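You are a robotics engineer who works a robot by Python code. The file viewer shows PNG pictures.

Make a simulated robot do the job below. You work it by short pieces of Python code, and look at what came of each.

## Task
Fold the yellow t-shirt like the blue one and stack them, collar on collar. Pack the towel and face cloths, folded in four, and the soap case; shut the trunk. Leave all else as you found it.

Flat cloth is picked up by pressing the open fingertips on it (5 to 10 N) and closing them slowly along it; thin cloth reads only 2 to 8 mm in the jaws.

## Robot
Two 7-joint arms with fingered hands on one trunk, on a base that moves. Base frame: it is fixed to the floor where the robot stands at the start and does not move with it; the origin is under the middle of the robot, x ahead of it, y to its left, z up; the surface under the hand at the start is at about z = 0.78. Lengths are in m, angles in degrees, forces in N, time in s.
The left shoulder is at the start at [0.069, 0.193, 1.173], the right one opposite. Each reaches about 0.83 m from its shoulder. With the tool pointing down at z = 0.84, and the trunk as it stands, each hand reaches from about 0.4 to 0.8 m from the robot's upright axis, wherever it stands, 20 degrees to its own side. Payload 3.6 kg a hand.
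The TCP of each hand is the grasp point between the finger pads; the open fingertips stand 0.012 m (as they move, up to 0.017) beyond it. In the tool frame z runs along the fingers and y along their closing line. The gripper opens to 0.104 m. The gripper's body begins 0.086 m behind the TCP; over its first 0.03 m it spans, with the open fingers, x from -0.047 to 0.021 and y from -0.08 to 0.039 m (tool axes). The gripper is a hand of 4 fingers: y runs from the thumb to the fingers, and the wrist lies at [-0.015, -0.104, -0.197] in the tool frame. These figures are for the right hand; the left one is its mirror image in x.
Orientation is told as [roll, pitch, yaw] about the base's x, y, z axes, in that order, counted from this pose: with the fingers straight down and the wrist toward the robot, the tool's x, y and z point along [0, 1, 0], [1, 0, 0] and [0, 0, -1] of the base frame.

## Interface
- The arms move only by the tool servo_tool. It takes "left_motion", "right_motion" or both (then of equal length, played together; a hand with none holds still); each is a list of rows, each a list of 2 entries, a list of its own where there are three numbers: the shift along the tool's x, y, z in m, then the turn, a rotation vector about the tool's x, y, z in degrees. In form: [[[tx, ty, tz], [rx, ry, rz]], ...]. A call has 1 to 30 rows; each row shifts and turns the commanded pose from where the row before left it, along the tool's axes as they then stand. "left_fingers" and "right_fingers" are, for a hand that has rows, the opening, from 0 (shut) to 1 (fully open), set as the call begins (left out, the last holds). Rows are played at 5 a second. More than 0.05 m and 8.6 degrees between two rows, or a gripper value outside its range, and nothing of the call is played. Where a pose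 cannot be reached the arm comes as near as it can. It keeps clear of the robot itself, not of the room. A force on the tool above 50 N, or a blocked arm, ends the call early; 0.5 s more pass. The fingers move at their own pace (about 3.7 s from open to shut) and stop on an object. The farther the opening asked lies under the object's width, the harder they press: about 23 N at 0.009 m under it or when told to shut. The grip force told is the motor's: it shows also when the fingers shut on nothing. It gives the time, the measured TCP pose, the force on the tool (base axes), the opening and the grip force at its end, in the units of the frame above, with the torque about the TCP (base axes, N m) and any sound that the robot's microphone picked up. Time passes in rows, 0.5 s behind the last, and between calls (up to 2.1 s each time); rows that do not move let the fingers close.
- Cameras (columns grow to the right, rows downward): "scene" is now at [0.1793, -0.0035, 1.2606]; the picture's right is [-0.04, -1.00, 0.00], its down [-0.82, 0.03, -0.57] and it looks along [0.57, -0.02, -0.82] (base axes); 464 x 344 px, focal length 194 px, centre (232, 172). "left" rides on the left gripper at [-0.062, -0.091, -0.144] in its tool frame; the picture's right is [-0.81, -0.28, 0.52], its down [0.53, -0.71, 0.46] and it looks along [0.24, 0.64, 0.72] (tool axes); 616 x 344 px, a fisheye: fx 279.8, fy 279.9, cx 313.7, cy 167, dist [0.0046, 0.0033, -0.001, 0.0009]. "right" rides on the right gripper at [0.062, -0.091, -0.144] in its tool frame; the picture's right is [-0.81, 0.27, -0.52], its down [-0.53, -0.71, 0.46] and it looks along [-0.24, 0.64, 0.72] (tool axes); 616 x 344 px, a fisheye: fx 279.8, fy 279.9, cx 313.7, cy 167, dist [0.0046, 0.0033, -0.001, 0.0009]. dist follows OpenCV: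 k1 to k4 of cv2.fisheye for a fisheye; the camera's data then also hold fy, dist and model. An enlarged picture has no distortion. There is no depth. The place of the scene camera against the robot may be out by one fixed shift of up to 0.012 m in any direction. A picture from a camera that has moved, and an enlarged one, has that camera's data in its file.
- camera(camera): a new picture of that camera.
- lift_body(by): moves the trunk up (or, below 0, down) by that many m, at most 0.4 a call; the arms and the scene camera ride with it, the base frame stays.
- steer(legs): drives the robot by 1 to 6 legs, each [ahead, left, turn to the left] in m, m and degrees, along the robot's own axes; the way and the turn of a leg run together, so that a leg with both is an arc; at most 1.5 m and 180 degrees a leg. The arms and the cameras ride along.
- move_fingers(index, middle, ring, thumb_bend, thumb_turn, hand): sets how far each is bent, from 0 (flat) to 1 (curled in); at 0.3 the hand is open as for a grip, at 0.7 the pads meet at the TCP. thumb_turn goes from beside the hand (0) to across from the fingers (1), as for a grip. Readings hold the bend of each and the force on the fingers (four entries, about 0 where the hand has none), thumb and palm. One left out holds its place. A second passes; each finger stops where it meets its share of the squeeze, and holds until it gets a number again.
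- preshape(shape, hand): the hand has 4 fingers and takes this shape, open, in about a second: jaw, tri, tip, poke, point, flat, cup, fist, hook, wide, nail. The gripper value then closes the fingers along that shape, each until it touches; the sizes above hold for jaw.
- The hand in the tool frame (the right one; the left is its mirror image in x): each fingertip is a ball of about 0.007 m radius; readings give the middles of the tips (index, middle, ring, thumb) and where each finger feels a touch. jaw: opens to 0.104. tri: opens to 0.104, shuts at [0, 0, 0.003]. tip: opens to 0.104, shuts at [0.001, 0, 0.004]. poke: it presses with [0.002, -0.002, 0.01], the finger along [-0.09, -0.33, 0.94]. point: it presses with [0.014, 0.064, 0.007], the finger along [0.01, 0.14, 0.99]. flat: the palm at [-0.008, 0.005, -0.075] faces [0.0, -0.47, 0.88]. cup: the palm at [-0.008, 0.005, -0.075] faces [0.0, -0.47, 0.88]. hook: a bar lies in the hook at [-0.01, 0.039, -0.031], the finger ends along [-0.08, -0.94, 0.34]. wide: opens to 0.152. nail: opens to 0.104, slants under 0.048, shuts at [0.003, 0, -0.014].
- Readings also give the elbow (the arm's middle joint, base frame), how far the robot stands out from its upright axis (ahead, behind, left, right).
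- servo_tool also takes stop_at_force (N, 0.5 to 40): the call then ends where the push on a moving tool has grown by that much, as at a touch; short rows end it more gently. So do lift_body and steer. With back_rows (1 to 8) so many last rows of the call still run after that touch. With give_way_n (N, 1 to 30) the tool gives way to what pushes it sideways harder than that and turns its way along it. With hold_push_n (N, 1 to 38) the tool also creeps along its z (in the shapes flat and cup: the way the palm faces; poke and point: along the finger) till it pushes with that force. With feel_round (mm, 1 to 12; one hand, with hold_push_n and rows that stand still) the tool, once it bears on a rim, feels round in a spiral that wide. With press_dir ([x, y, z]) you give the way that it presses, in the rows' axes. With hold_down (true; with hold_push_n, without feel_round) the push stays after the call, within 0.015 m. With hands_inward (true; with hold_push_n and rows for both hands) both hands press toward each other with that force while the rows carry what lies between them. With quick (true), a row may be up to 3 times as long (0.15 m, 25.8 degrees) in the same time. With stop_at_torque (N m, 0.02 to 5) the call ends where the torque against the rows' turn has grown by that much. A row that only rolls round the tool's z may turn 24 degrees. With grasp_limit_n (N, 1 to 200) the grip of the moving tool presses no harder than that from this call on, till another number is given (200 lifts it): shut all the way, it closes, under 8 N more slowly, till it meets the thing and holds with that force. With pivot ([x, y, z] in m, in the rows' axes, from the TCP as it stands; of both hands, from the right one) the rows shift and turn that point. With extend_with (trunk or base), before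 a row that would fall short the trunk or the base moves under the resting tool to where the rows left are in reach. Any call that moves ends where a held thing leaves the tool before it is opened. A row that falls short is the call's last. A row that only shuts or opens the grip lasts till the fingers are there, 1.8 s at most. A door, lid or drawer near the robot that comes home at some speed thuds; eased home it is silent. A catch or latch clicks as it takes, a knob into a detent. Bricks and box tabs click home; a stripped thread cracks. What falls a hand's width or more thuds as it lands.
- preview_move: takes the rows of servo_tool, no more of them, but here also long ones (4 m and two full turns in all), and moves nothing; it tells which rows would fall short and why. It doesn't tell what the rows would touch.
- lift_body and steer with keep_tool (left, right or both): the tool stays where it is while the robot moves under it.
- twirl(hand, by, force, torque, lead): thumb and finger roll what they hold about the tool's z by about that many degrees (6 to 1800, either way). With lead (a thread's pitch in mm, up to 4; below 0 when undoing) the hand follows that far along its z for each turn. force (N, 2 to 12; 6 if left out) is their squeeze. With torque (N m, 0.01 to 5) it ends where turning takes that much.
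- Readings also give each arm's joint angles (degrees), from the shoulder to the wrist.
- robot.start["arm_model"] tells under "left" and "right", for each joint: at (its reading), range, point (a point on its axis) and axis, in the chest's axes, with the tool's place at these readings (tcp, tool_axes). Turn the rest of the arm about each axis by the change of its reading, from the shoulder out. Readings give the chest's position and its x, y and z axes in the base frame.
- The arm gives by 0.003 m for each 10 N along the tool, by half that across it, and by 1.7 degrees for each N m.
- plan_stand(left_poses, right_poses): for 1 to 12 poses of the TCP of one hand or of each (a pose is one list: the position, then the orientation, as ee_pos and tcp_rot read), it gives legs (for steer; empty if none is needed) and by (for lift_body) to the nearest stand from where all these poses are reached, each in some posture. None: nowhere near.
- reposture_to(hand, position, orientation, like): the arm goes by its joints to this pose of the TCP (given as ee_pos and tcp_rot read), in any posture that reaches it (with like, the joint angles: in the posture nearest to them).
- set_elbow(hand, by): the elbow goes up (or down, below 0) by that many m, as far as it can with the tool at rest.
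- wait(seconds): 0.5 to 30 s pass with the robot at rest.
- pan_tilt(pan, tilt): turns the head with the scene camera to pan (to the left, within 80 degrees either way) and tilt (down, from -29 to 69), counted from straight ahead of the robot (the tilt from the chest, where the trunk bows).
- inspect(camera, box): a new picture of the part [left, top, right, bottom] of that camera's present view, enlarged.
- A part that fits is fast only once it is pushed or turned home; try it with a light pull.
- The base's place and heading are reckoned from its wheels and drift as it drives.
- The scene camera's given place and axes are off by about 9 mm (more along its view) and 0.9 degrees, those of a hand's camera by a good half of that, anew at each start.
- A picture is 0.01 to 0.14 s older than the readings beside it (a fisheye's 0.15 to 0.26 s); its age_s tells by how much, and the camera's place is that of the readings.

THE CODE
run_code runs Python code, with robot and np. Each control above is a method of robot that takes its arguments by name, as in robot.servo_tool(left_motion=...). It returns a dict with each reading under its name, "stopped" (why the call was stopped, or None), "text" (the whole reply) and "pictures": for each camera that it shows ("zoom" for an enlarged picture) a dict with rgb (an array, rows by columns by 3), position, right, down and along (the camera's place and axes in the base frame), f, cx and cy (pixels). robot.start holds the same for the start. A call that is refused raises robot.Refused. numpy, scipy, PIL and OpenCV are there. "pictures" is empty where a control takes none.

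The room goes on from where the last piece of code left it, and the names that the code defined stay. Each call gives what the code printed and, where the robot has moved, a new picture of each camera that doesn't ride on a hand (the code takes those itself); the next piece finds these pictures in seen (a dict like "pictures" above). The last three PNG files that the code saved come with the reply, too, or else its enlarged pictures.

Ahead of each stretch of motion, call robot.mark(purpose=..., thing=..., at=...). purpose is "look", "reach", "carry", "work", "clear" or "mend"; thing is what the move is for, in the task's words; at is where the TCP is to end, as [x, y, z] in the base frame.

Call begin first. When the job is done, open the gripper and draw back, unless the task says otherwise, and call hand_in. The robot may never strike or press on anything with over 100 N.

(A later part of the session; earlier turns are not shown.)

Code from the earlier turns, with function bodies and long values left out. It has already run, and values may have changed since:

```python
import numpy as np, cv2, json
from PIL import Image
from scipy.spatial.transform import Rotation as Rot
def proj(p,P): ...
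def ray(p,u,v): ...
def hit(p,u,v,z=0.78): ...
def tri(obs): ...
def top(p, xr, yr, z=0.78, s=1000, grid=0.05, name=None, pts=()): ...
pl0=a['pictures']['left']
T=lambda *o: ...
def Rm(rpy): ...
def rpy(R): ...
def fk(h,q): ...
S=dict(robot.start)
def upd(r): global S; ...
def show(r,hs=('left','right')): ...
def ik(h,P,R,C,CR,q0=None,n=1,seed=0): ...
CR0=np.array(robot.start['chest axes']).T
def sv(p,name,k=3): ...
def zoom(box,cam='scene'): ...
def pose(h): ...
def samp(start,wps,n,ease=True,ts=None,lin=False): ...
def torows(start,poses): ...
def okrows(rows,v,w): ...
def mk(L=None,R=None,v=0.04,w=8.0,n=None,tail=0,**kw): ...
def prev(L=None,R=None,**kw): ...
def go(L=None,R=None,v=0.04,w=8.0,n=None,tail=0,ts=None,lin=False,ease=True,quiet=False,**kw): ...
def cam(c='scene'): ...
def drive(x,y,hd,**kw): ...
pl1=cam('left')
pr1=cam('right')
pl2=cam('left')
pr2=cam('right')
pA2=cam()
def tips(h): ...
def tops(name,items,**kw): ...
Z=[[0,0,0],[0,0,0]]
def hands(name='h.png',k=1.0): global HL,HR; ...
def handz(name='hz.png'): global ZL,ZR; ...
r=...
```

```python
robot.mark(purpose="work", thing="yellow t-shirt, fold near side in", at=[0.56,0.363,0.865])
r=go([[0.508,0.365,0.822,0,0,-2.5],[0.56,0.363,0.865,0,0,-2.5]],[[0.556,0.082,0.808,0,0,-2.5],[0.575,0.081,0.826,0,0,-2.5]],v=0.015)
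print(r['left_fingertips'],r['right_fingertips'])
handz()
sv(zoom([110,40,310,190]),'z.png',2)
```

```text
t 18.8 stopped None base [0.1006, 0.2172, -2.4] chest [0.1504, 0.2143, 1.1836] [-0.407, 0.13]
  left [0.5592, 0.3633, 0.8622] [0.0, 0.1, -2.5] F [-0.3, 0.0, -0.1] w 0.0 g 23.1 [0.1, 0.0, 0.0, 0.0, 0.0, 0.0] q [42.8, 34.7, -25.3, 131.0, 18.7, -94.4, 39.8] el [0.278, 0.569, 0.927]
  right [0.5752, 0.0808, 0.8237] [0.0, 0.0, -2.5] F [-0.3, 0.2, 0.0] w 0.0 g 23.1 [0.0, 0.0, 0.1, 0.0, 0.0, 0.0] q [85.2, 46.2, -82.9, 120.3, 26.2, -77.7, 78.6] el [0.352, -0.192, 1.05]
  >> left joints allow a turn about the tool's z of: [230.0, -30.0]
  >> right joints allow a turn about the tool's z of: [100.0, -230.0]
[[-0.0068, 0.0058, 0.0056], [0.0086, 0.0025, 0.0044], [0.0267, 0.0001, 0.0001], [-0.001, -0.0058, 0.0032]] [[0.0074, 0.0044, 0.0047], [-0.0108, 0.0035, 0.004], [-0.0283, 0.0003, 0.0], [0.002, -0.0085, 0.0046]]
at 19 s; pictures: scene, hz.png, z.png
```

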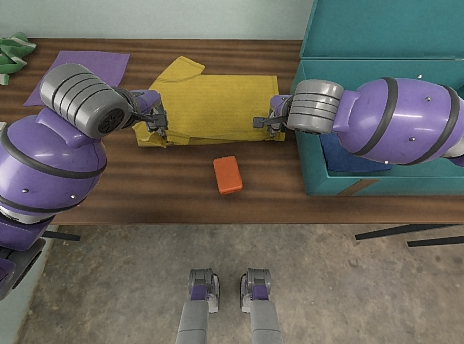

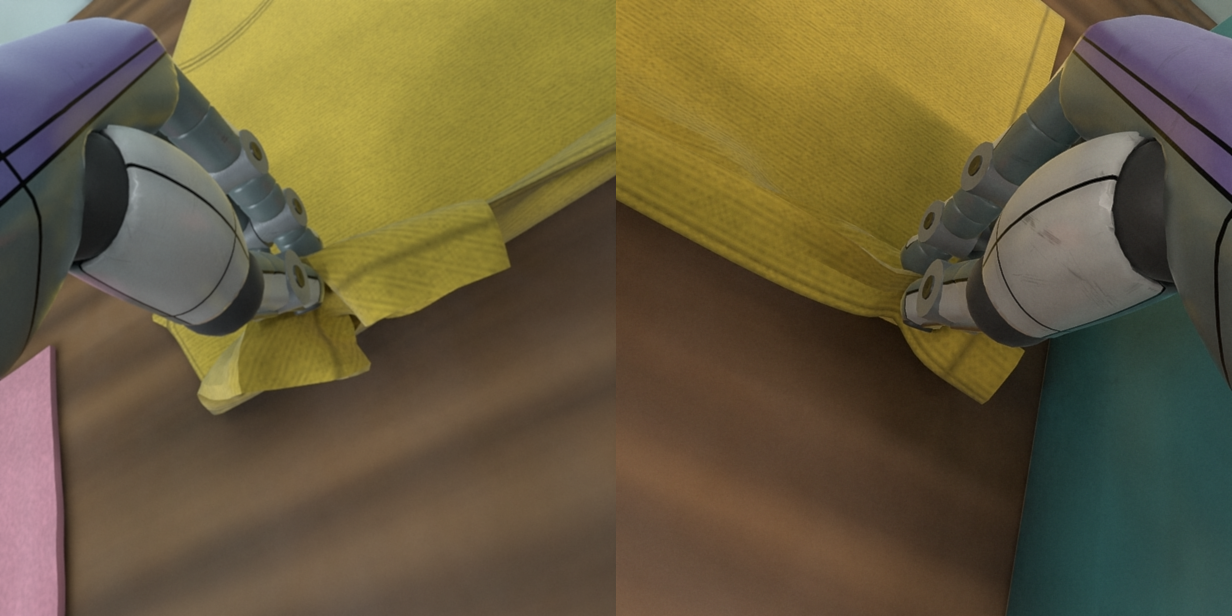

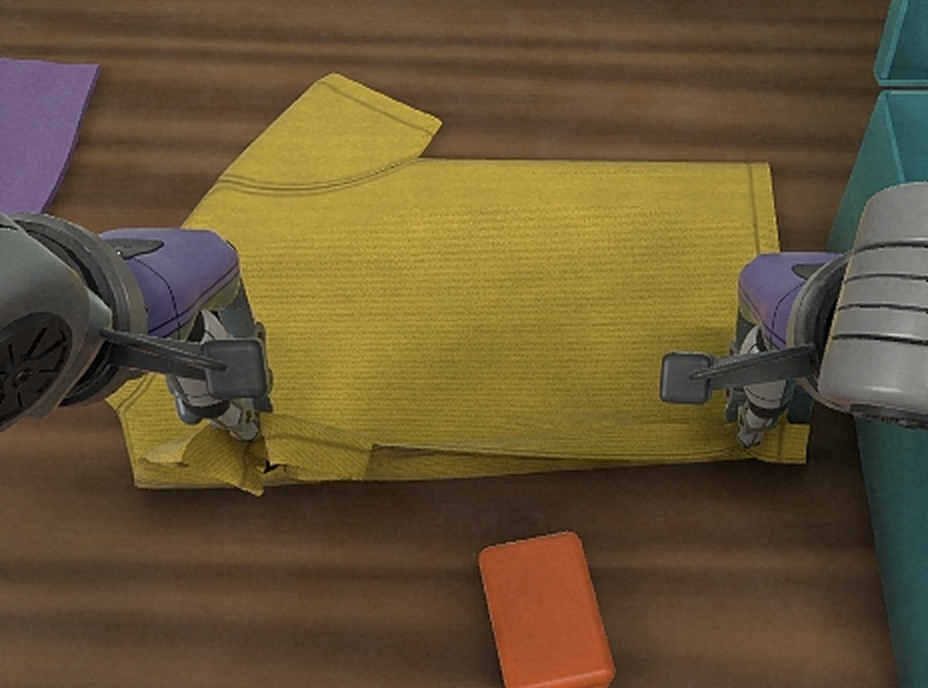

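```python
L=[[0.62,0.360,0.868,0,12,-2.5],[0.675,0.358,0.84,0,24,-2.5],[0.70,0.356,0.815,0,30,-2.5]]
Rr=[[0.598,0.080,0.828,0,12,-2.5],[0.618,0.079,0.819,0,24,-2.5],[0.630,0.079,0.808,0,30,-2.5]]
prev(L,Rr,v=0.02,ts=[1,2,2.7])
robot.mark(purpose="work", thing="yellow t-shirt, fold near side in", at=[0.70,0.356,0.815])
r=go(L,Rr,v=0.02,ts=[1,2,2.7])
handz()
def look(xr,yr,name='t.png',z=0.785,s=1600,grid=0.05,pts=(),nz=2):
    # enlarged scene pictures that cover the area, laid out as seen from above
    p=cam(); cs=np.array([[x,y,z] for x in xr for y in yr]); uv,_=proj(p,cs)
    u0,v0=np.clip(uv.min(0),0,[464,344]); u1,v1=np.clip(uv.max(0),0,[464,344]); ps=[p]
    nu=max(1,int(np.ceil((u1-u0)/120))); nv=max(1,int(np.ceil((v1-v0)/90)))
    for i in range(nu):
        for j in range(nv):
            b=[u0+(u1-u0)*i/nu-2,v0+(v1-v0)*j/nv-2,u0+(u1-u0)*(i+1)/nu+2,v0+(v1-v0)*(j+1)/nv+2]
            ps.append(zoom(np.clip(b,0,[464,344,464,344])))
    for q in ps: q['position']=np.asarray(q['position'])+OFF()
    global LP; LP=ps
    return top(ps,xr,yr,z=z,s=s,grid=grid,name=name,pts=pts)
def OFF():
    a=np.radians(S['robot x, y, heading'][2]); d=np.array([0.008,-0.004]); return np.array([np.cos(a)*d[0]-np.sin(a)*d[1],np.sin(a)*d[0]+np.cos(a)*d[1],0.004])
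_=look((0.45,1.0),(0,0.55),pts=list(tips('left'))+list(tips('right')))
```

```text
12 rows: every row is in reach
left fingertips at the last pose, as now bent (base frame): [[0.703, 0.349, 0.807], [0.7, 0.365, 0.81], [0.701, 0.383, 0.815], [0.694, 0.356, 0.815]]
right fingertips at the last pose, as now bent (base frame): [[0.632, 0.086, 0.801], [0.631, 0.068, 0.802], [0.629, 0.052, 0.808], [0.621, 0.081, 0.809]]
t 22.1 stopped None base [0.1005, 0.2172, -2.4] chest [0.1505, 0.2144, 1.1826] [-0.407, 0.13]
  left [0.7003, 0.3563, 0.8152] [0.0, 29.8, -2.6] F [-0.5, 0.0, 0.5] w 0.0 g 22.6 [0.0, 0.0, 0.1, 0.0, 0.0, 0.0] q [79.5, 14.5, -31.7, 59.5, 31.5, -94.9, 18.0] el [0.435, 0.458, 1.004]
  right [0.6295, 0.0797, 0.8084] [0.3, 29.9, -2.4] F [-0.2, 0.0, 0.7] w 0.0 g 23.1 [0.0, 0.1, 0.1, 0.0, 0.0, 0.0] q [94.1, 30.1, -78.7, 79.4, 65.0, -80.5, 48.8] el [0.417, -0.122, 1.065]
  >> left joints allow a turn about the tool's z of: [50.0, -60.0]
  >> right joints allow a turn about the tool's z of: [80.0, -80.0]
at 22 s; pictures: scene, hz.png, t.png
```

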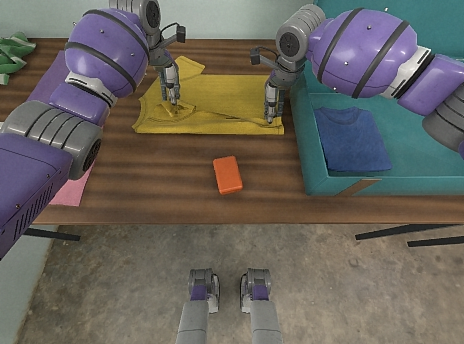

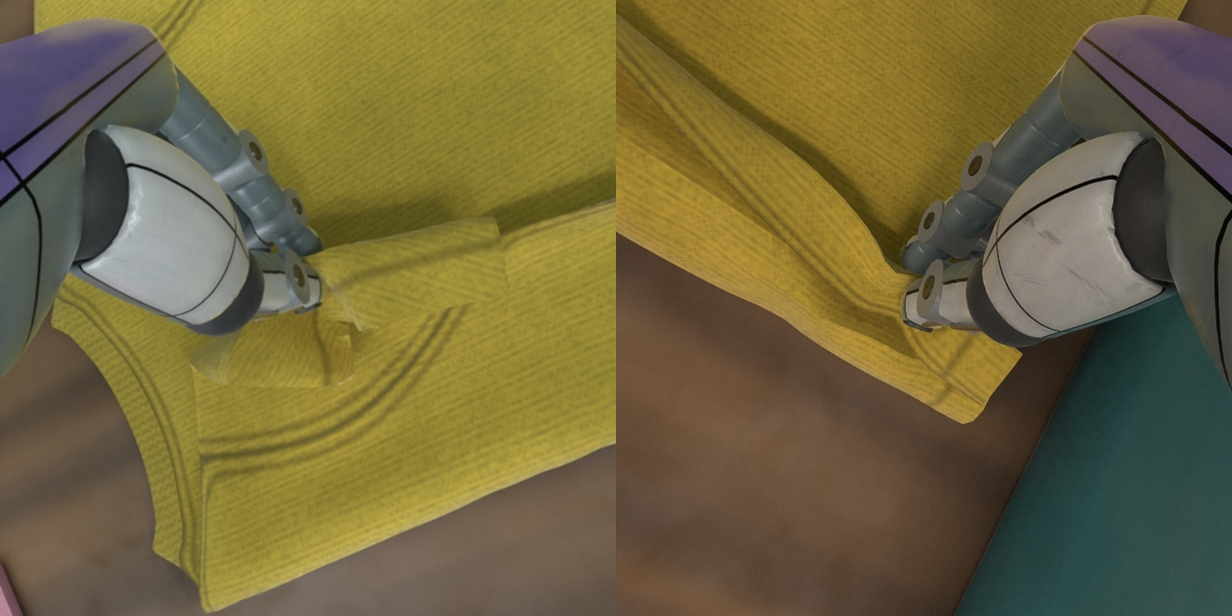

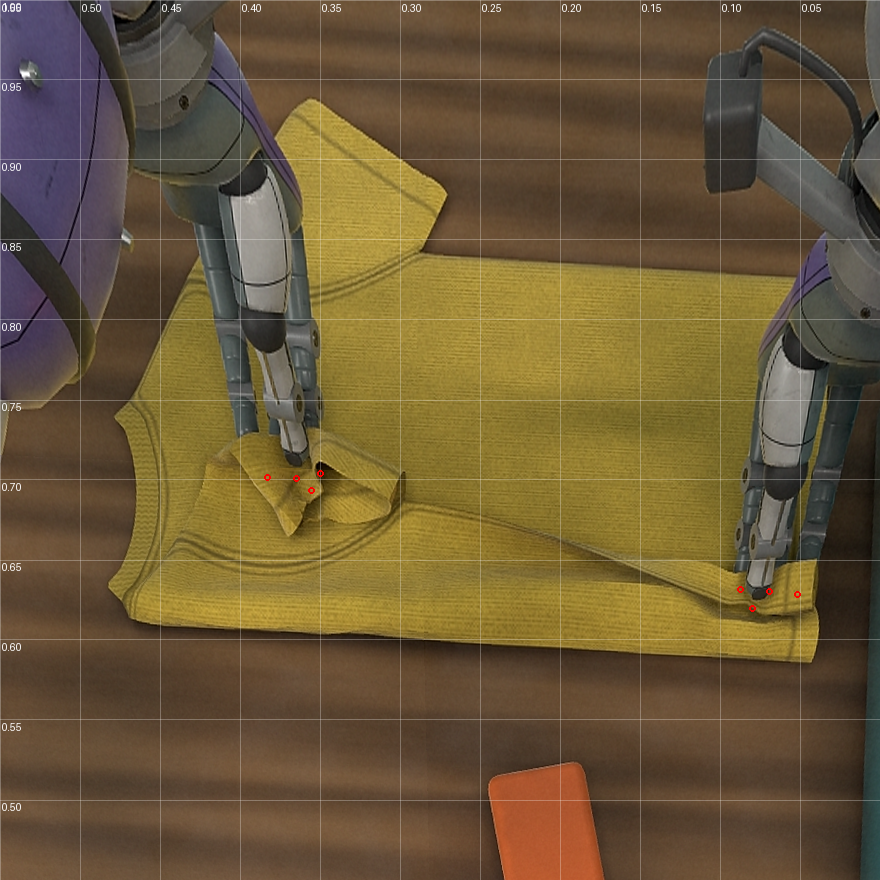

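```python
robot.mark(purpose="clear", thing="yellow t-shirt", at=[0.69,0.356,0.87])
r=go([[0.688,0.356,0.812,0,30,-2.5]],[[0.622,0.079,0.812,0,30,-2.5]],n=5,left_fingers=0.33,right_fingers=0.30,quiet=True)
r=go([[0.695,0.356,0.84,0,22,-2.5],[0.73,0.356,0.88,0,0,-2.5]],[[0.63,0.079,0.84,0,22,-2.5],[0.67,0.085,0.88,0,0,-2.5]],v=0.02)
hands()
_=look((0.45,1.0),(0,0.55))
```

```text
t 25.2 stopped None base [0.1005, 0.2172, -2.4] chest [0.1504, 0.2143, 1.1833] [-0.407, 0.13]
  left [0.7298, 0.3558, 0.8803] [0.3, 0.0, -2.5] F [-0.2, -0.1, 0.1] w 0.0357 g 0.0 [0.0, 0.1, 0.1, 0.1, 0.0, 0.0] q [68.5, 22.7, -28.8, 91.4, 21.6, -84.1, 27.0] el [0.392, 0.504, 0.969]
  right [0.6699, 0.0855, 0.88] [-0.2, 0.2, -2.7] F [-0.1, 0.2, -0.1] w 0.0325 g 0.0 [0.0, 0.0, 0.0, 0.0, 0.1, 0.0] q [96.1, 38.3, -79.3, 102.7, 39.3, -74.9, 67.2] el [0.398, -0.16, 1.082]
  >> left joints allow a turn about the tool's z of: [100.0, -110.0]
  >> right joints allow a turn about the tool's z of: [130.0, -130.0]
at 25 s; pictures: scene, h.png, t.png
```

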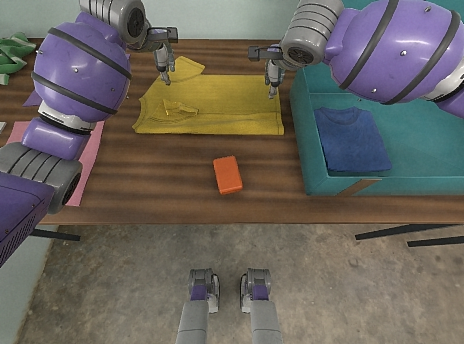

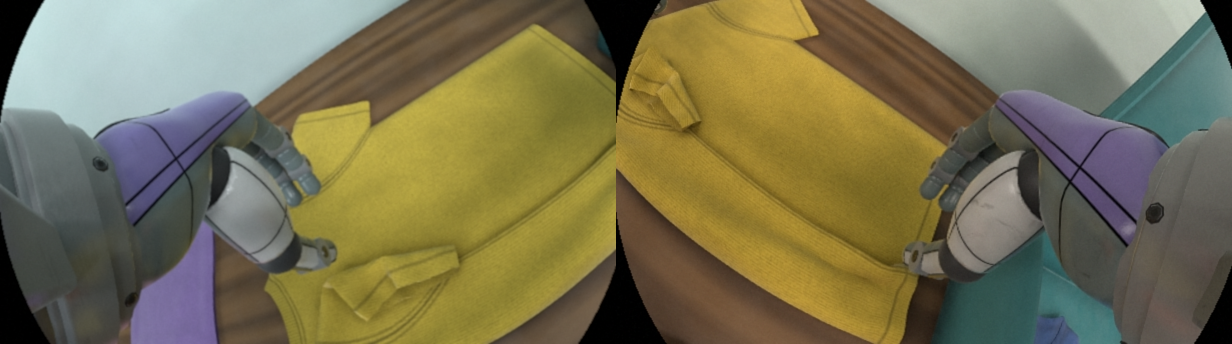

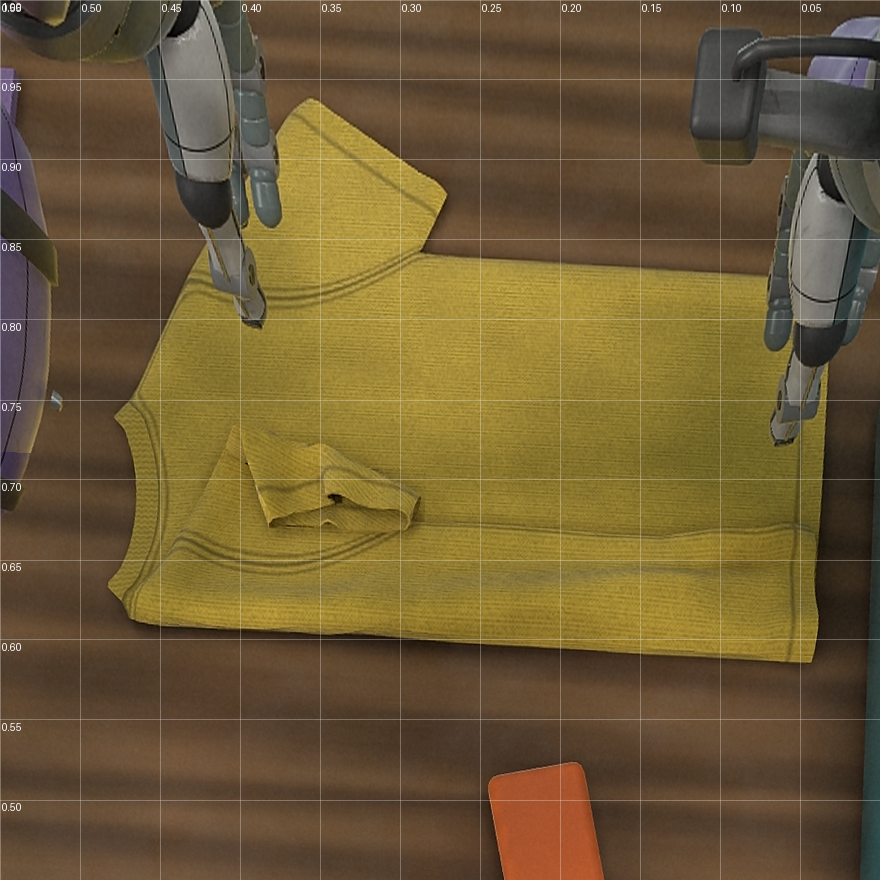

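```python
def offp(p):
    q=dict(p); q['position']=np.asarray(p['position'])+OFF(); return q
q=offp(pA2)
FLb=hit(q,921/3,585/3,0.781); BLb=hit(q,868/3,291/3,0.781); print('FLb',FLb,'BLb',BLb)
d=(BLb-FLb); d/=np.linalg.norm(d); n=np.array([-d[1],d[0],0]); print(np.degrees(np.arctan2(d[1],d[0])))
def onplane(p,u,v,P0,n):
    w=ray(p,u,v); o=p['position']; return o+w*((P0-o)@n)/(w@n)
d=np.array([np.cos(np.radians(-2.4)),np.sin(np.radians(-2.4)),0]); n=np.array([-d[1],d[0],0])
for nm,(u,v) in dict(FLt=(985,530),BLt=(903,181),lidlow=(899,170),lidup=(938,0),lidup2=(945,0)).items(): print(nm,onplane(q,u/3,v/3,FLb,n))
print('front top', onplane(q,1100/3,533/3,FLb,d),'back top',onplane(q,1100/3,181/3,BLb,d))
```

```text
FLb [0.4055 0.0097 0.781 ] BLb [0.7318 0.0002 0.781 ]
-1.6579348294216565
FLt [0.4063 0.0096 0.8995]
BLt [ 0.752  -0.0049  0.892 ]
lidlow [ 0.7708 -0.0056  0.8892]
lidup [ 0.8086 -0.0072  1.0011]
lidup2 [ 0.7934 -0.0066  1.0081]
front top [ 0.4023 -0.0679  0.8955] back top [ 0.7247 -0.1678  0.9065]
at 25 s; pictures: none, as the robot has not moved
```

```python
robot.mark(purpose="reach", thing="yellow t-shirt, far sleeve and hem corner", at=[0.884,0.341,0.82])
r=drive(0.22,0.212,-2.4)
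L=[[0.884,0.341,0.82,0,0,-2.5]]; Rr=[[0.797,0.077,0.82,0,0,-2.5]]
prev(L,Rr,v=0.02)
_=look((0.5,1.0),(0,0.55))
hands()
tops('t2.png',[(HL,(0.72,1.0),(0.2,0.5),dict(pts=tips('left'))),(HR,(0.72,1.0),(-0.02,0.33),dict(pts=tips('right')))],s=2000,grid=0.02,z=0.785)
```

```text
t 26.8 stopped None base [0.2174, 0.2088, -2.5] chest [0.2688, 0.2093, 1.1832] [-0.407, 0.129]
  left [0.8479, 0.3509, 0.8797] [0.3, 0.2, -2.5] F [-0.1, 0.0, 0.1] w 0.0357 g 0.1 [0.0, 0.1, 0.0, 0.0, 0.0, 0.0] q [68.5, 22.7, -28.8, 91.4, 21.7, -84.1, 27.0] el [0.509, 0.499, 0.969]
  right [0.7878, 0.0806, 0.8794] [-0.2, 0.3, -2.6] F [-0.2, 0.0, -0.3] w 0.0325 g 0.1 [0.1, 0.1, 0.1, 0.0, 0.0, 0.0] q [96.1, 38.3, -79.3, 102.7, 39.4, -75.0, 67.1] el [0.516, -0.165, 1.082]
5 rows: every row is in reach
left fingertips at the last pose, as now bent (base frame): [[0.908, 0.333, 0.816], [0.907, 0.35, 0.816], [0.909, 0.367, 0.82], [0.858, 0.341, 0.817]]
right fingertips at the last pose, as now bent (base frame): [[0.82, 0.082, 0.817], [0.819, 0.065, 0.817], [0.818, 0.048, 0.821], [0.772, 0.078, 0.818]]
at 27 s; pictures: scene, h.png, _t.png, t2.png
```

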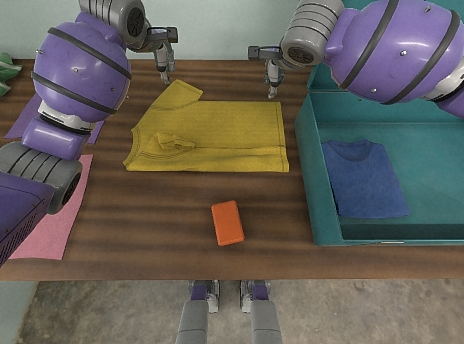

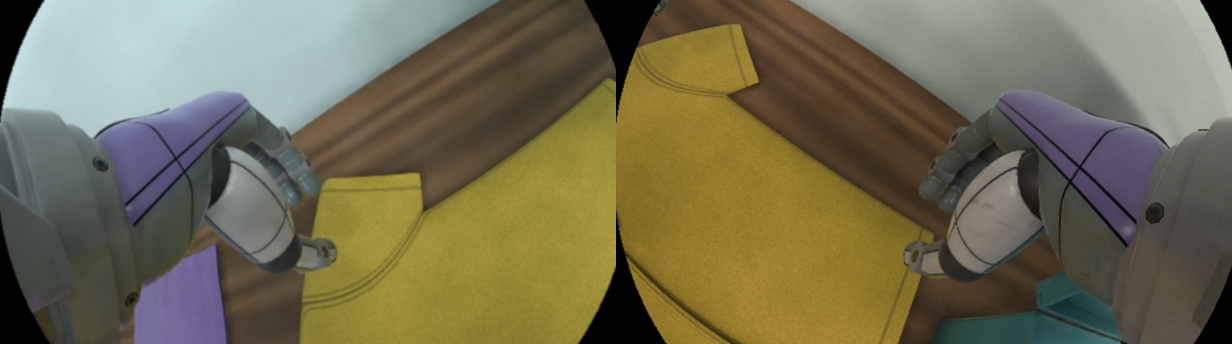

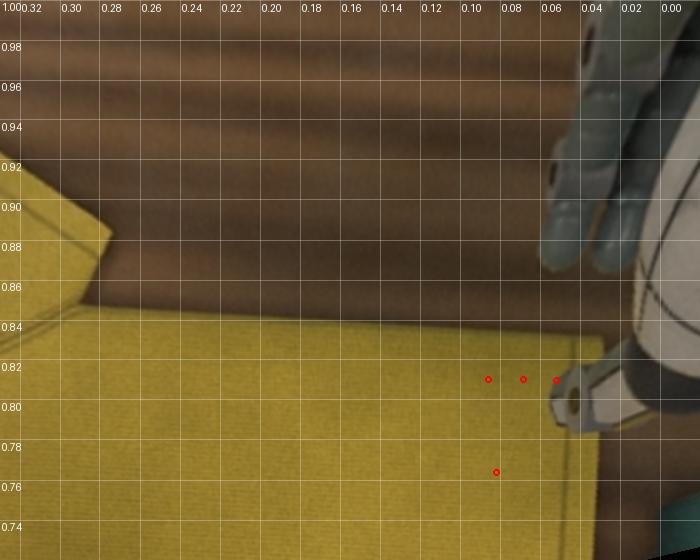

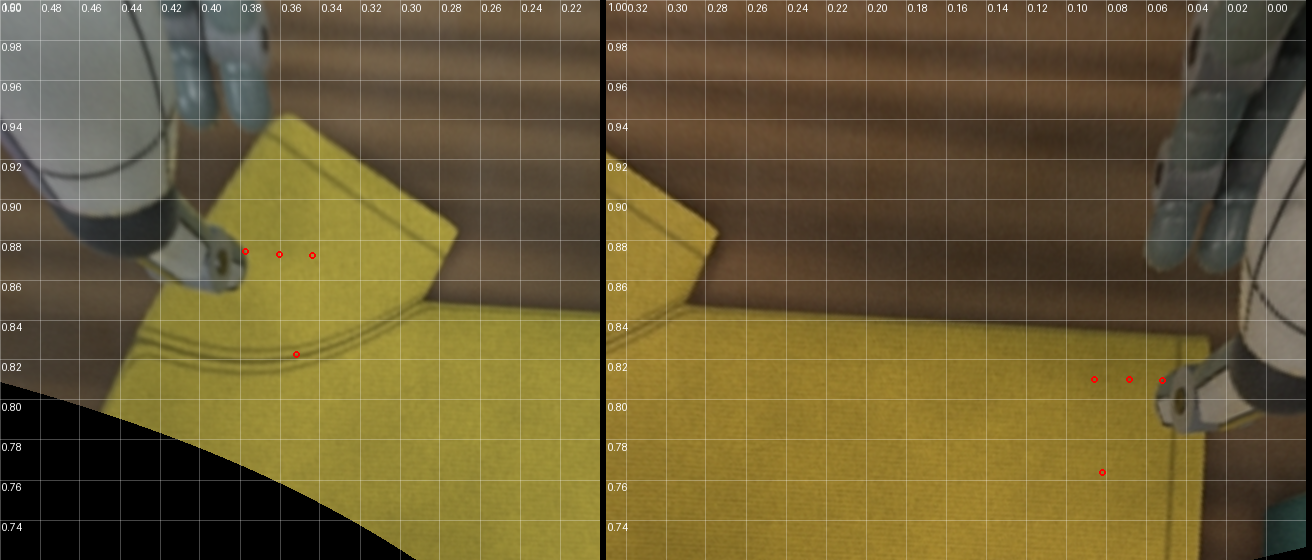

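```python
import io
def tops(name,items,**kw):
    ims=[]
    for it in items:
        b=io.BytesIO(); b.name='x.png'
        top(*it[:3],name=b,**{**kw,**(it[3] if len(it)>3 else {})}); b.seek(0); ims.append(np.array(Image.open(b).convert('RGB')))
    H=max(i.shape[0] for i in ims); Image.fromarray(np.hstack([np.pad(i,((0,H-i.shape[0]),(0,6),(0,0))) for i in ims])).save(name)
top(LP,(0.5,1.0),(0,0.55),z=0.785,s=1600,name='t.png')
def press(hs,f=6,n=5):
    r=upd(robot.servo_tool(**{h+'_motion':[Z]*n for h in hs},hold_push_n=f)); show(r,hs); return r
def shut(sh,f=6,n=8,**kw):
    m={}
    for h,d in sh.items():
        k=max(1,int(round(abs(d)/0.0026))); m[h+'_motion']=[[[0,d/k,0],[0,0,0]]]*k+[Z]*(n-k); m[h+'_fingers']=0
    r=upd(robot.servo_tool(**m,hold_push_n=f,**kw)); show(r,list(sh)); print([r[h+'_fingertips'] for h in sh]); return r
robot.mark(purpose="reach", thing="yellow t-shirt, far sleeve and hem corner", at=[0.89,0.338,0.793])
r=go([[0.882,0.341,0.83,0,0,-2.5],[0.89,0.338,0.80,0,0,-2.5]],[[0.802,0.077,0.83,0,0,-2.5],[0.805,0.076,0.80,0,0,-2.5]],v=0.02)
r=press(['left','right'])
robot.mark(purpose="work", thing="yellow t-shirt, pinch far side", at=[0.875,0.338,0.793])
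r=shut(dict(left=-0.015,right=-0.0125))
handz()
```

```text
t 29.0 stopped None base [0.2179, 0.2088, -2.5] chest [0.2682, 0.2094, 1.1835] [-0.407, 0.129]
  left [0.8891, 0.3372, 0.8003] [-0.2, -0.2, -2.5] F [-0.2, 0.0, 0.1] w 0.0357 g 0.2 [0.1, 0.0, 0.1, 0.0, 0.0, 0.0] q [69.4, 16.4, -31.4, 70.7, 18.0, -67.0, 24.2] el [0.518, 0.465, 0.965]
  right [0.8047, 0.0759, 0.8005] [0.2, 0.0, -2.6] F [0.0, 0.1, 0.1] w 0.0325 g 0.0 [0.0, 0.1, 0.0, 0.1, 0.1, 0.1] q [89.5, 35.1, -82.4, 91.7, 32.7, -63.9, 67.4] el [0.512, -0.15, 1.049]
  >> left joints allow a turn about the tool's z of: [60.0, -70.0]
  >> right joints allow a turn about the tool's z of: [100.0, -110.0]
t 30.5 stopped None base [0.2179, 0.2088, -2.5] chest [0.2671, 0.2094, 1.1837] [-0.407, 0.129]
  left [0.8897, 0.3369, 0.7933] [-0.3, -0.4, -2.5] F [-0.2, 0.5, 6.8] w 0.0357 g 0.0 [0.1, 0.0, 0.1, 0.0, 0.0, 0.0] q [69.2, 16.1, -31.4, 69.3, 17.7, -65.4, 24.1] el [0.517, 0.463, 0.963]
  right [0.8048, 0.0757, 0.7929] [0.3, 0.0, -2.7] F [-1.3, -0.4, 7.1] w 0.0333 g 0.0 [0.0, 0.1, 0.0, 0.0, 0.1, 0.0] q [88.7, 34.6, -82.5, 90.5, 32.1, -62.9, 67.4] el [0.512, -0.147, 1.046]
  >> left joints allow a turn about the tool's z of: [60.0, -70.0]
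  >> right joints allow a turn about the tool's z of: [100.0, -100.0]
t 32.6 stopped None base [0.2178, 0.2088, -2.5] chest [0.2671, 0.2094, 1.1836] [-0.407, 0.129]
  left [0.8751, 0.337, 0.7941] [-0.3, -0.5, -2.5] F [1.5, -0.4, 6.9] w 0.0 g 16.7 [0.1, 0.1, 0.1, 0.0, 0.0, 0.1] q [66.5, 17.5, -31.1, 74.6, 17.3, -67.5, 25.4] el [0.507, 0.471, 0.955]
  right [0.7929, 0.0767, 0.794] [0.3, -0.3, -2.6] F [-0.1, 0.2, 6.8] w 0.0 g 22.9 [0.0, 0.1, 0.0, 0.0, 0.0, 0.0] q [87.9, 35.9, -82.3, 94.0, 30.6, -64.4, 69.0] el [0.506, -0.154, 1.044]
  >> left joints allow a turn about the tool's z of: [70.0, -80.0]
  >> right joints allow a turn about the tool's z of: [110.0, -110.0]
[[[-0.0058, 0.0044, 0.0042], [0.0109, 0.0021, 0.0052], [0.0281, -0.0015, 0.0002], [0.0, -0.009, 0.0045]], [[0.0078, 0.0024, 0.0041], [-0.0113, 0.002, 0.0041], [-0.0266, -0.0003, 0.0001], [0.0012, -0.009, 0.0039]]]
at 33 s; pictures: scene, t.png, hz.png
```

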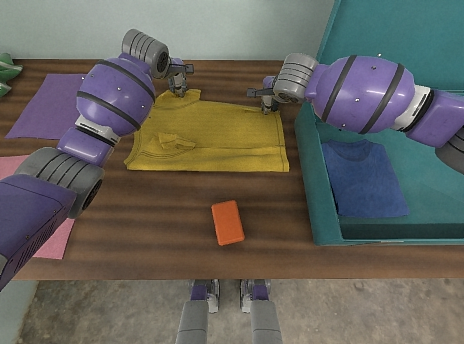

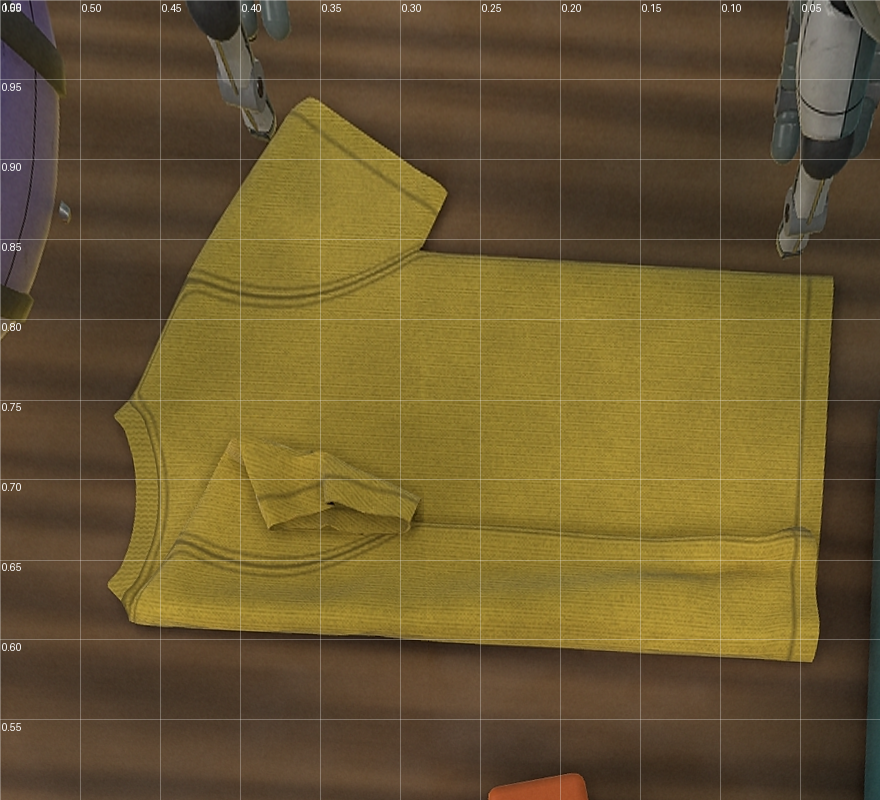

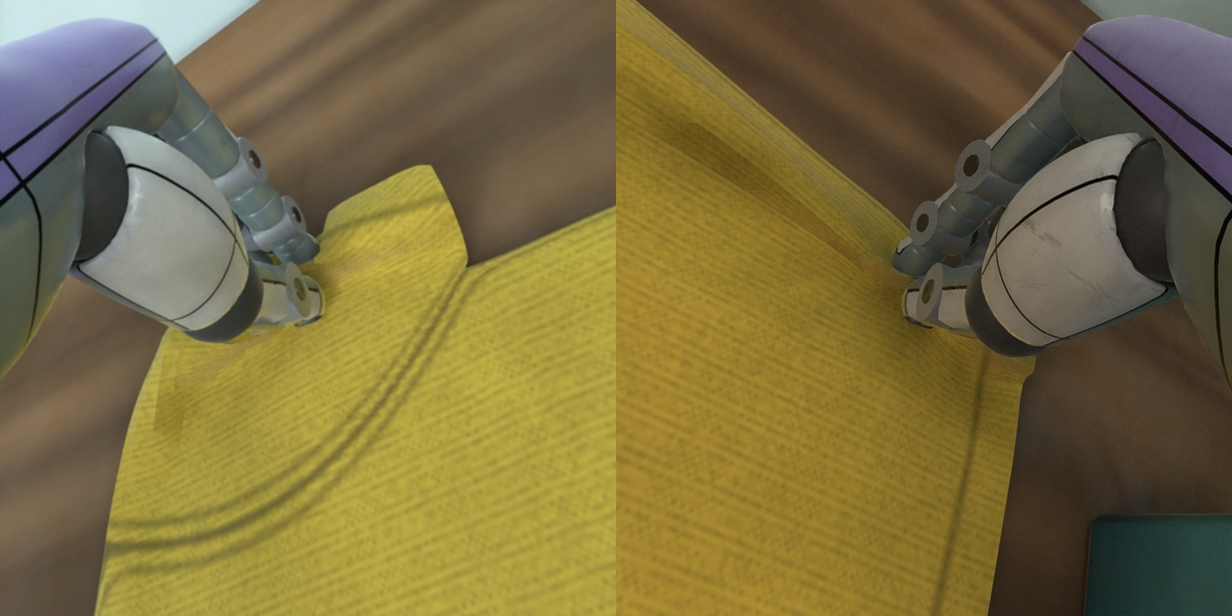

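```python
L=[[0.866,0.337,0.822,0,0,-2.5],[0.82,0.339,0.862,0,-4,-2.5],[0.765,0.341,0.868,0,-12,-2.5],[0.718,0.343,0.846,0,-20,-2.5],[0.695,0.344,0.826,0,-25,-2.5]]
Rr=[[0.789,0.077,0.808,0,0,-2.5],[0.772,0.078,0.825,0,-4,-2.5],[0.752,0.079,0.828,0,-12,-2.5],[0.734,0.08,0.82,0,-20,-2.5],[0.724,0.08,0.811,0,-25,-2.5]]
ts=[0.7,1.7,2.7,3.7,4.4]
prev(L,Rr,v=0.02,ts=ts)
robot.mark(purpose="work", thing="yellow t-shirt, fold far side in", at=[0.695,0.344,0.826])
r=go(L,Rr,v=0.02,ts=ts)
hands()
_=look((0.5,0.9),(0,0.55))
tops('t2.png',[(HL,(0.55,0.85),(0.15,0.5),dict(pts=tips('left'))),(HR,(0.55,0.85),(0,0.35),dict(pts=tips('right')))],s=2000,grid=0.02,z=0.79)
```

```text
18 rows: every row is in reach
left fingertips at the last pose, as now bent (base frame): [[0.7, 0.339, 0.82], [0.697, 0.354, 0.82], [0.695, 0.373, 0.823], [0.688, 0.344, 0.817]]
right fingertips at the last pose, as now bent (base frame): [[0.728, 0.086, 0.805], [0.727, 0.071, 0.803], [0.722, 0.053, 0.807], [0.718, 0.08, 0.801]]
t 37.6 stopped None base [0.2179, 0.2088, -2.5] chest [0.2684, 0.2093, 1.1834] [-0.407, 0.129]
  left [0.6945, 0.3444, 0.8234] [0.4, -24.3, -2.7] F [-0.2, 0.2, 0.2] w 0.0 g 23.0 [0.0, 0.0, 0.0, 0.1, 0.1, 0.0] q [24.0, 33.0, -28.4, 128.9, -15.1, -61.3, 47.8] el [0.31, 0.559, 0.904]
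  right [0.7242, 0.0802, 0.8071] [-0.3, -24.5, -2.3] F [-0.1, 0.0, 0.1] w 0.0 g 22.9 [0.0, 0.0, 0.0, 0.0, 0.0, 0.0] q [74.4, 44.7, -87.2, 118.1, -13.3, -73.5, 91.5] el [0.446, -0.19, 1.009]
  >> left joints allow a turn about the tool's z of: [300.0, -100.0]
  >> right joints allow a turn about the tool's z of: [120.0, -90.0]
at 38 s; pictures: scene, h.png, t.png, t2.png
```

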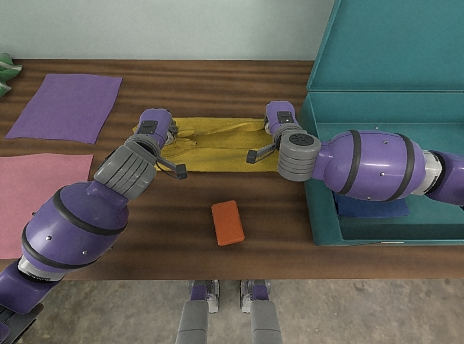

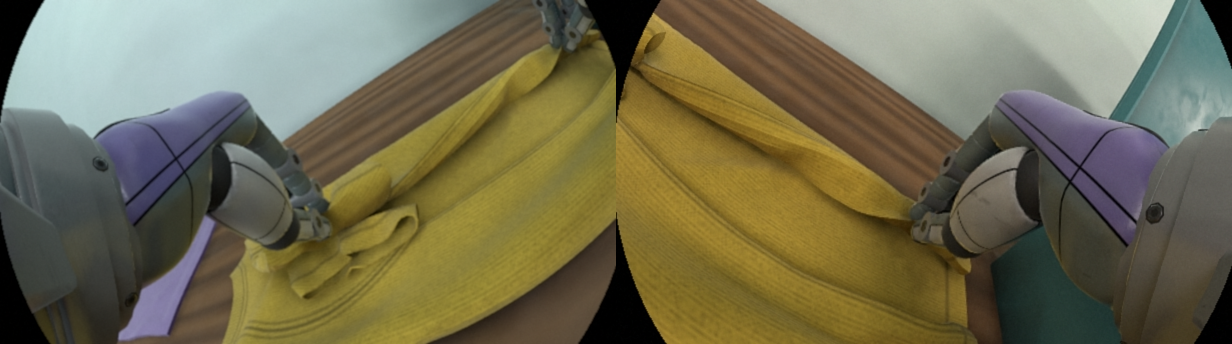

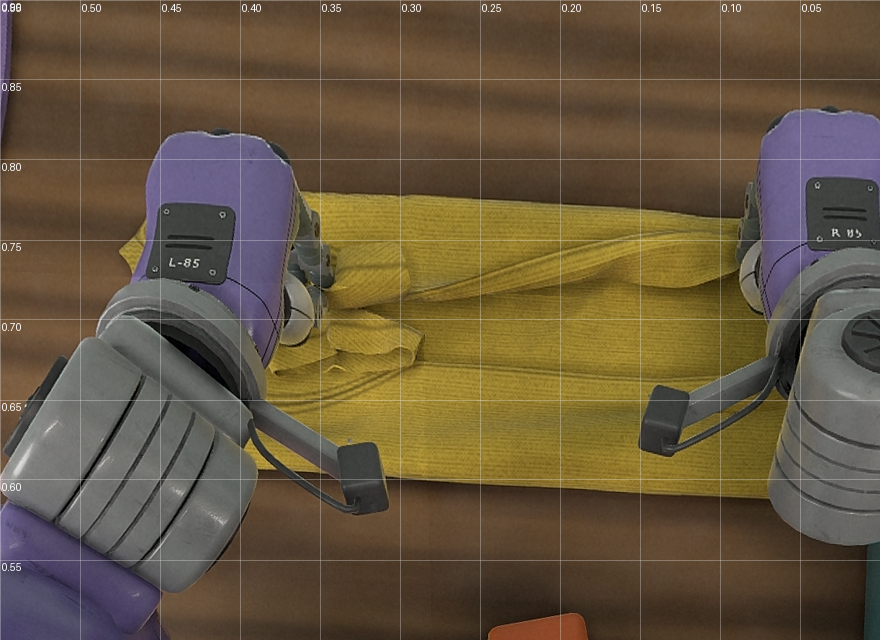

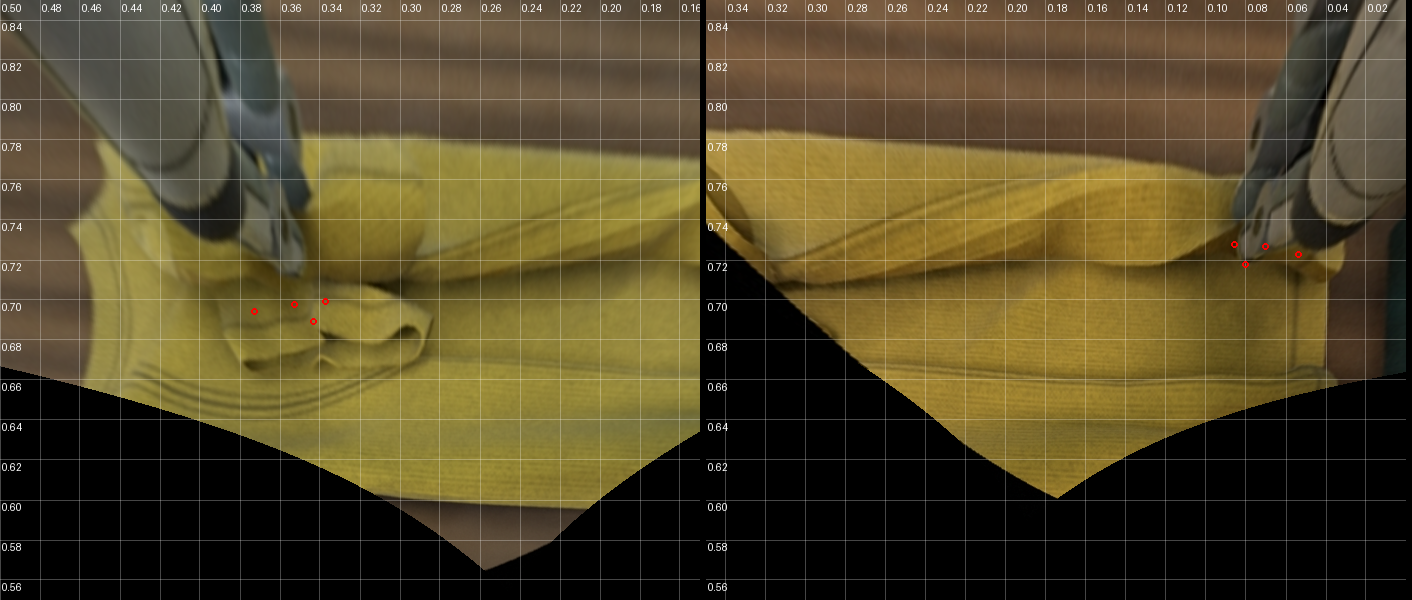

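```python
r=go([[0.684,0.345,0.824,0,-25,-2.5]],[[0.711,0.081,0.811,0,-25,-2.5]],n=3,quiet=True)
robot.mark(purpose="clear", thing="yellow t-shirt", at=[0.67,0.36,0.89])
r=go([[0.680,0.345,0.83,0,-25,-2.5]],[[0.705,0.081,0.817,0,-25,-2.5]],n=5,left_fingers=0.33,right_fingers=0.30,quiet=True)
r=go([[0.672,0.347,0.855,0,-18,-2.5],[0.67,0.37,0.89,0,0,-2.5]],[[0.695,0.082,0.845,0,-18,-2.5],[0.68,0.10,0.89,0,0,-2.5]],v=0.02)
hands()
_=look((0.5,0.9),(0,0.55))
```

```text
t 41.7 stopped None base [0.2178, 0.2088, -2.5] chest [0.2681, 0.2094, 1.1835] [-0.407, 0.129]
  left [0.6698, 0.3698, 0.8899] [0.3, 0.3, -2.3] F [-0.3, 0.3, 0.4] w 0.0336 g 0.1 [0.0, 0.0, 0.1, 0.0, 0.1, 0.0] q [43.6, 33.8, -20.4, 134.5, 21.4, -100.5, 37.3] el [0.4, 0.562, 0.927]
  right [0.6796, 0.0998, 0.8906] [0.0, 0.3, -2.8] F [-0.1, 0.1, 0.0] w 0.0304 g 0.1 [0.0, 0.0, 0.1, 0.1, 0.1, 0.0] q [89.0, 43.0, -76.2, 127.4, 33.5, -90.5, 78.3] el [0.49, -0.185, 1.061]
  >> left joints allow a turn about the tool's z of: [240.0, -20.0]
  >> right joints allow a turn about the tool's z of: [90.0, -240.0]
at 42 s; pictures: scene, h.png, t.png
```

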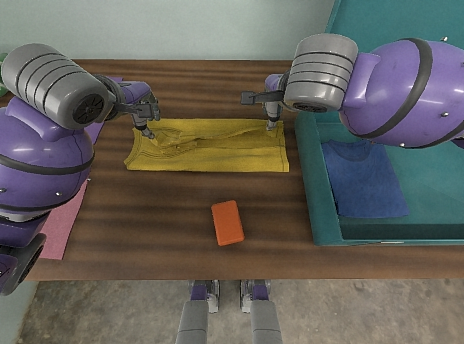

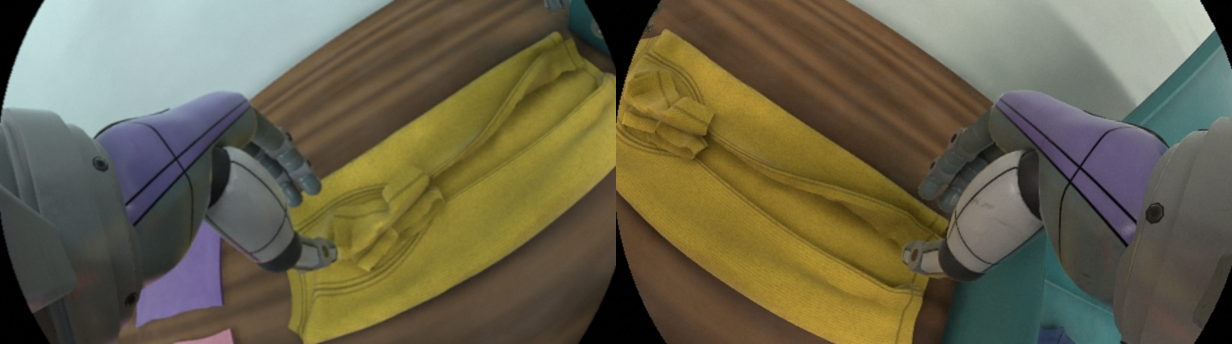

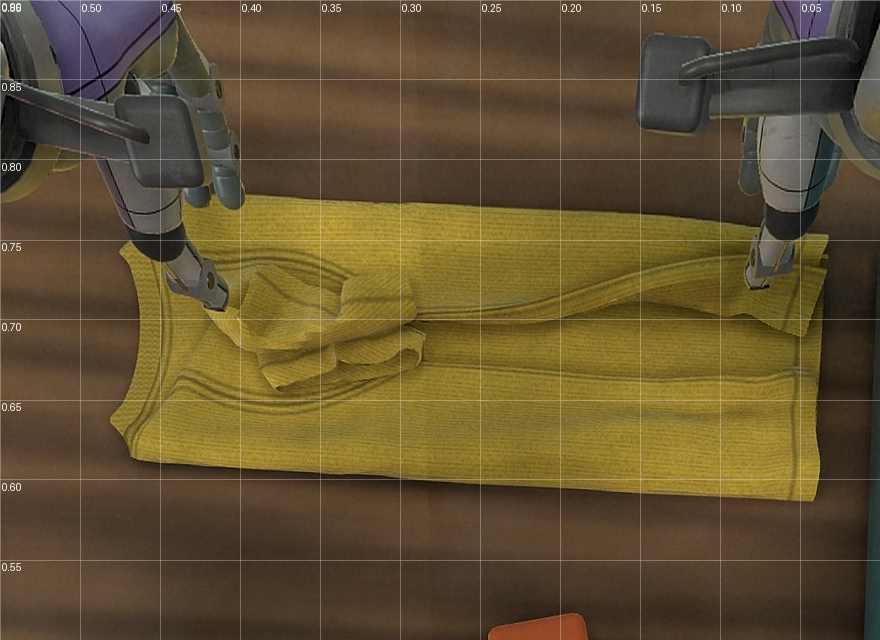

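```python
def chest(x,y,hd):
    Rz=Rot.from_euler('z',hd,degrees=True).as_matrix(); return np.array([x,y,0])+Rz@np.array([0.0505,0,1.183]), Rz@CR0
def ikpath(h,poses,stand,q0=None,verbose=False):
    C,CR=chest(*stand); q=q0 if q0 is not None else S[h+'_joint angles']; out=[]
    for P in poses:
        e,q2=ik(h,P[:3],Rm(P[3:]),C,CR,q,n=3); 
        if e<5e-3: q=q2
        pts=fk(h,q2)[2]@CR.T+C
        out.append((e<5e-3,q2.round(0),pts[3].round(2),pts[5].round(2)))
        if verbose: print('  ',h,np.round(P,2),*out[-1])
    return ''.join('+' if o[0] else '-' for o in out)
for stand in [(0.218,0.209,-2.5),(0.22,0.29,-2.5),(0.21,0.35,-20),(0.2,0.42,-30)]:
    for yl,yr in [(-90,-30),(-100,-60),(-120,-60)]:
        l=ikpath('left',[[0.725,0.06,0.795,0,0,yl],[0.735,0.25,0.95,0,0,yl],[0.745,0.43,0.83,0,0,yl],[0.735,0.28,0.80,0,0,yl]],stand)
        r_=ikpath('right',[[0.615,0.065,0.795,0,0,yr],[0.625,0.25,0.95,0,0,yr],[0.635,0.435,0.83,0,0,yr],[0.625,0.285,0.80,0,0,yr]],stand)
        print(stand,yl,yr,l,r_)
```

```text
(0.218, 0.209, -2.5) -90 -30 ++++ ++-+
(0.218, 0.209, -2.5) -100 -60 ++++ ++-+
(0.218, 0.209, -2.5) -120 -60 ++++ ++-+
(0.22, 0.29, -2.5) -90 -30 ++++ ++++
(0.22, 0.29, -2.5) -100 -60 ++++ ++-+
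(0.22, 0.29, -2.5) -120 -60 -+++ ++-+
(0.21, 0.35, -20) -90 -30 ++++ ++++
(0.21, 0.35, -20) -100 -60 ++++ ++-+
(0.21, 0.35, -20) -120 -60 -+++ ++-+
(0.2, 0.42, -30) -90 -30 ++++ ++++
(0.2, 0.42, -30) -100 -60 ++++ ++-+
(0.2, 0.42, -30) -120 -60 -+++ ++-+
at 42 s; pictures: none, as the robot has not moved
```

```python
for stand in [(0.24,0.29,0),(0.24,0.32,-8)]:
    print(stand)
    for yl,yr in [(-90,-40)]:
        l=ikpath('left',[[0.725,0.06,0.795,0,0,yl],[0.735,0.25,0.95,0,0,yl],[0.745,0.42,0.83,0,0,yl],[0.735,0.28,0.80,0,0,-100]],stand,verbose=True)
        r_=ikpath('right',[[0.615,0.07,0.795,0,0,yr],[0.625,0.25,0.95,0,0,yr],[0.635,0.43,0.83,0,0,yr],[0.625,0.285,0.80,0,0,-55]],stand,verbose=True)
print(robot.plan_stand(left_poses=[[0.725,0.06,0.795,0,0,-90],[0.735,0.25,0.95,0,0,-90],[0.745,0.42,0.83,0,0,-90],[0.735,0.28,0.80,0,0,-100]],right_poses=[[0.615,0.07,0.795,0,0,-40],[0.625,0.25,0.95,0,0,-40],[0.635,0.43,0.83,0,0,-40],[0.625,0.285,0.80,0,0,-55]])['text'])
prev([[0.72,0.2,0.88,0,0,-60],[0.725,0.06,0.80,0,0,-90]],[[0.63,0.08,0.86,0,0,-25],[0.615,0.07,0.80,0,0,-40]])
```

```text
(0.24, 0.29, 0)
   left [  0.72   0.06   0.8    0.     0.   -90.  ] True [ 74. -18. -46.  51.  49. -69. -47.] [0.53 0.37 0.99] [0.74 0.16 0.99]
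   left [  0.74   0.25   0.95   0.     0.   -90.  ] True [ 77.   7. -33.  92.  64. -99. -36.] [0.56 0.51 0.99] [0.75 0.35 1.15]
   left [  0.74   0.42   0.83   0.     0.   -90.  ] True [ 62.  26. -23.  87.  70. -94. -62.] [0.49 0.61 0.95] [0.76 0.52 1.03]
   left [   0.74    0.28    0.8     0.      0.   -100.  ] True [ 66.  10. -35.  78.  63. -89. -63.] [0.52 0.52 0.95] [0.77 0.38 1.  ]
   right [  0.62   0.07   0.8    0.     0.   -40.  ] True [  69.   57.  -80.  135.   16. -103.  115.] [ 0.44 -0.15  1.03] [0.53 0.13 0.99]
   right [  0.62   0.25   0.95   0.     0.   -40.  ] True [ 121.   18.  -98.  130.   69. -115.  149.] [0.61 0.03 1.19] [0.54 0.31 1.15]
   right [  0.64   0.43   0.83   0.     0.   -40.  ] True [ 107.  -16. -108.   86.   60. -105.  146.] [0.59 0.21 1.11] [0.55 0.49 1.03]
   right [  0.62   0.28   0.8    0.     0.   -55.  ] True [ 105.    5. -112.  108.   59. -108.  163.] [0.61 0.09 1.09] [0.55 0.36 1.  ]
(0.24, 0.32, -8)
   left [  0.72   0.06   0.8    0.     0.   -90.  ] True [ 73. -13. -43.  56.  46. -69. -42.] [0.55 0.38 0.98] [0.74 0.16 0.99]
   left [  0.74   0.25   0.95   0.     0.   -90.  ] True [ 74.  12. -29.  97.  63. -99. -31.] [0.58 0.52 0.98] [0.75 0.35 1.15]
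   left [  0.74   0.42   0.83   0.     0.   -90.  ] True [ 55.  30. -17.  94.  70. -93. -57.] [0.5  0.63 0.94] [0.76 0.52 1.03]
   left [   0.74    0.28    0.8     0.      0.   -100.  ] True [ 62.  14. -30.  85.  61. -89. -58.] [0.53 0.54 0.93] [0.77 0.38 1.  ]
   right [  0.62   0.07   0.8    0.     0.   -40.  ] True [ 72.  53. -80. 131.  17. -98. 107.] [ 0.4  -0.13  1.03] [0.53 0.13 0.99]
   right [  0.62   0.25   0.95   0.     0.   -40.  ] True [ 118.   16.  -96.  128.   64. -115.  140.] [0.58 0.02 1.17] [0.54 0.31 1.15]
   right [  0.64   0.43   0.83   0.     0.   -40.  ] True [ 104.  -19. -107.   87.   54. -106.  141.] [0.57 0.21 1.1 ] [0.55 0.49 1.03]
   right [  0.62   0.28   0.8    0.     0.   -55.  ] True [ 102.    4. -110.  107.   53. -109.  155.] [0.58 0.09 1.08] [0.55 0.36 1.  ]
legs: [[0.075, 0.225, 0.0], [0.0, 0.0, -30.0]]
by: 0.0
15 rows: every row is in reach
left fingertips at the last pose, as now bent (base frame): [[0.719, 0.036, 0.796], [0.736, 0.036, 0.796], [0.753, 0.035, 0.8], [0.725, 0.085, 0.797]]
right fingertips at the last pose, as now bent (base frame): [[0.637, 0.06, 0.795], [0.626, 0.047, 0.795], [0.615, 0.034, 0.799], [0.597, 0.085, 0.796]]
at 42 s; pictures: scene
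```

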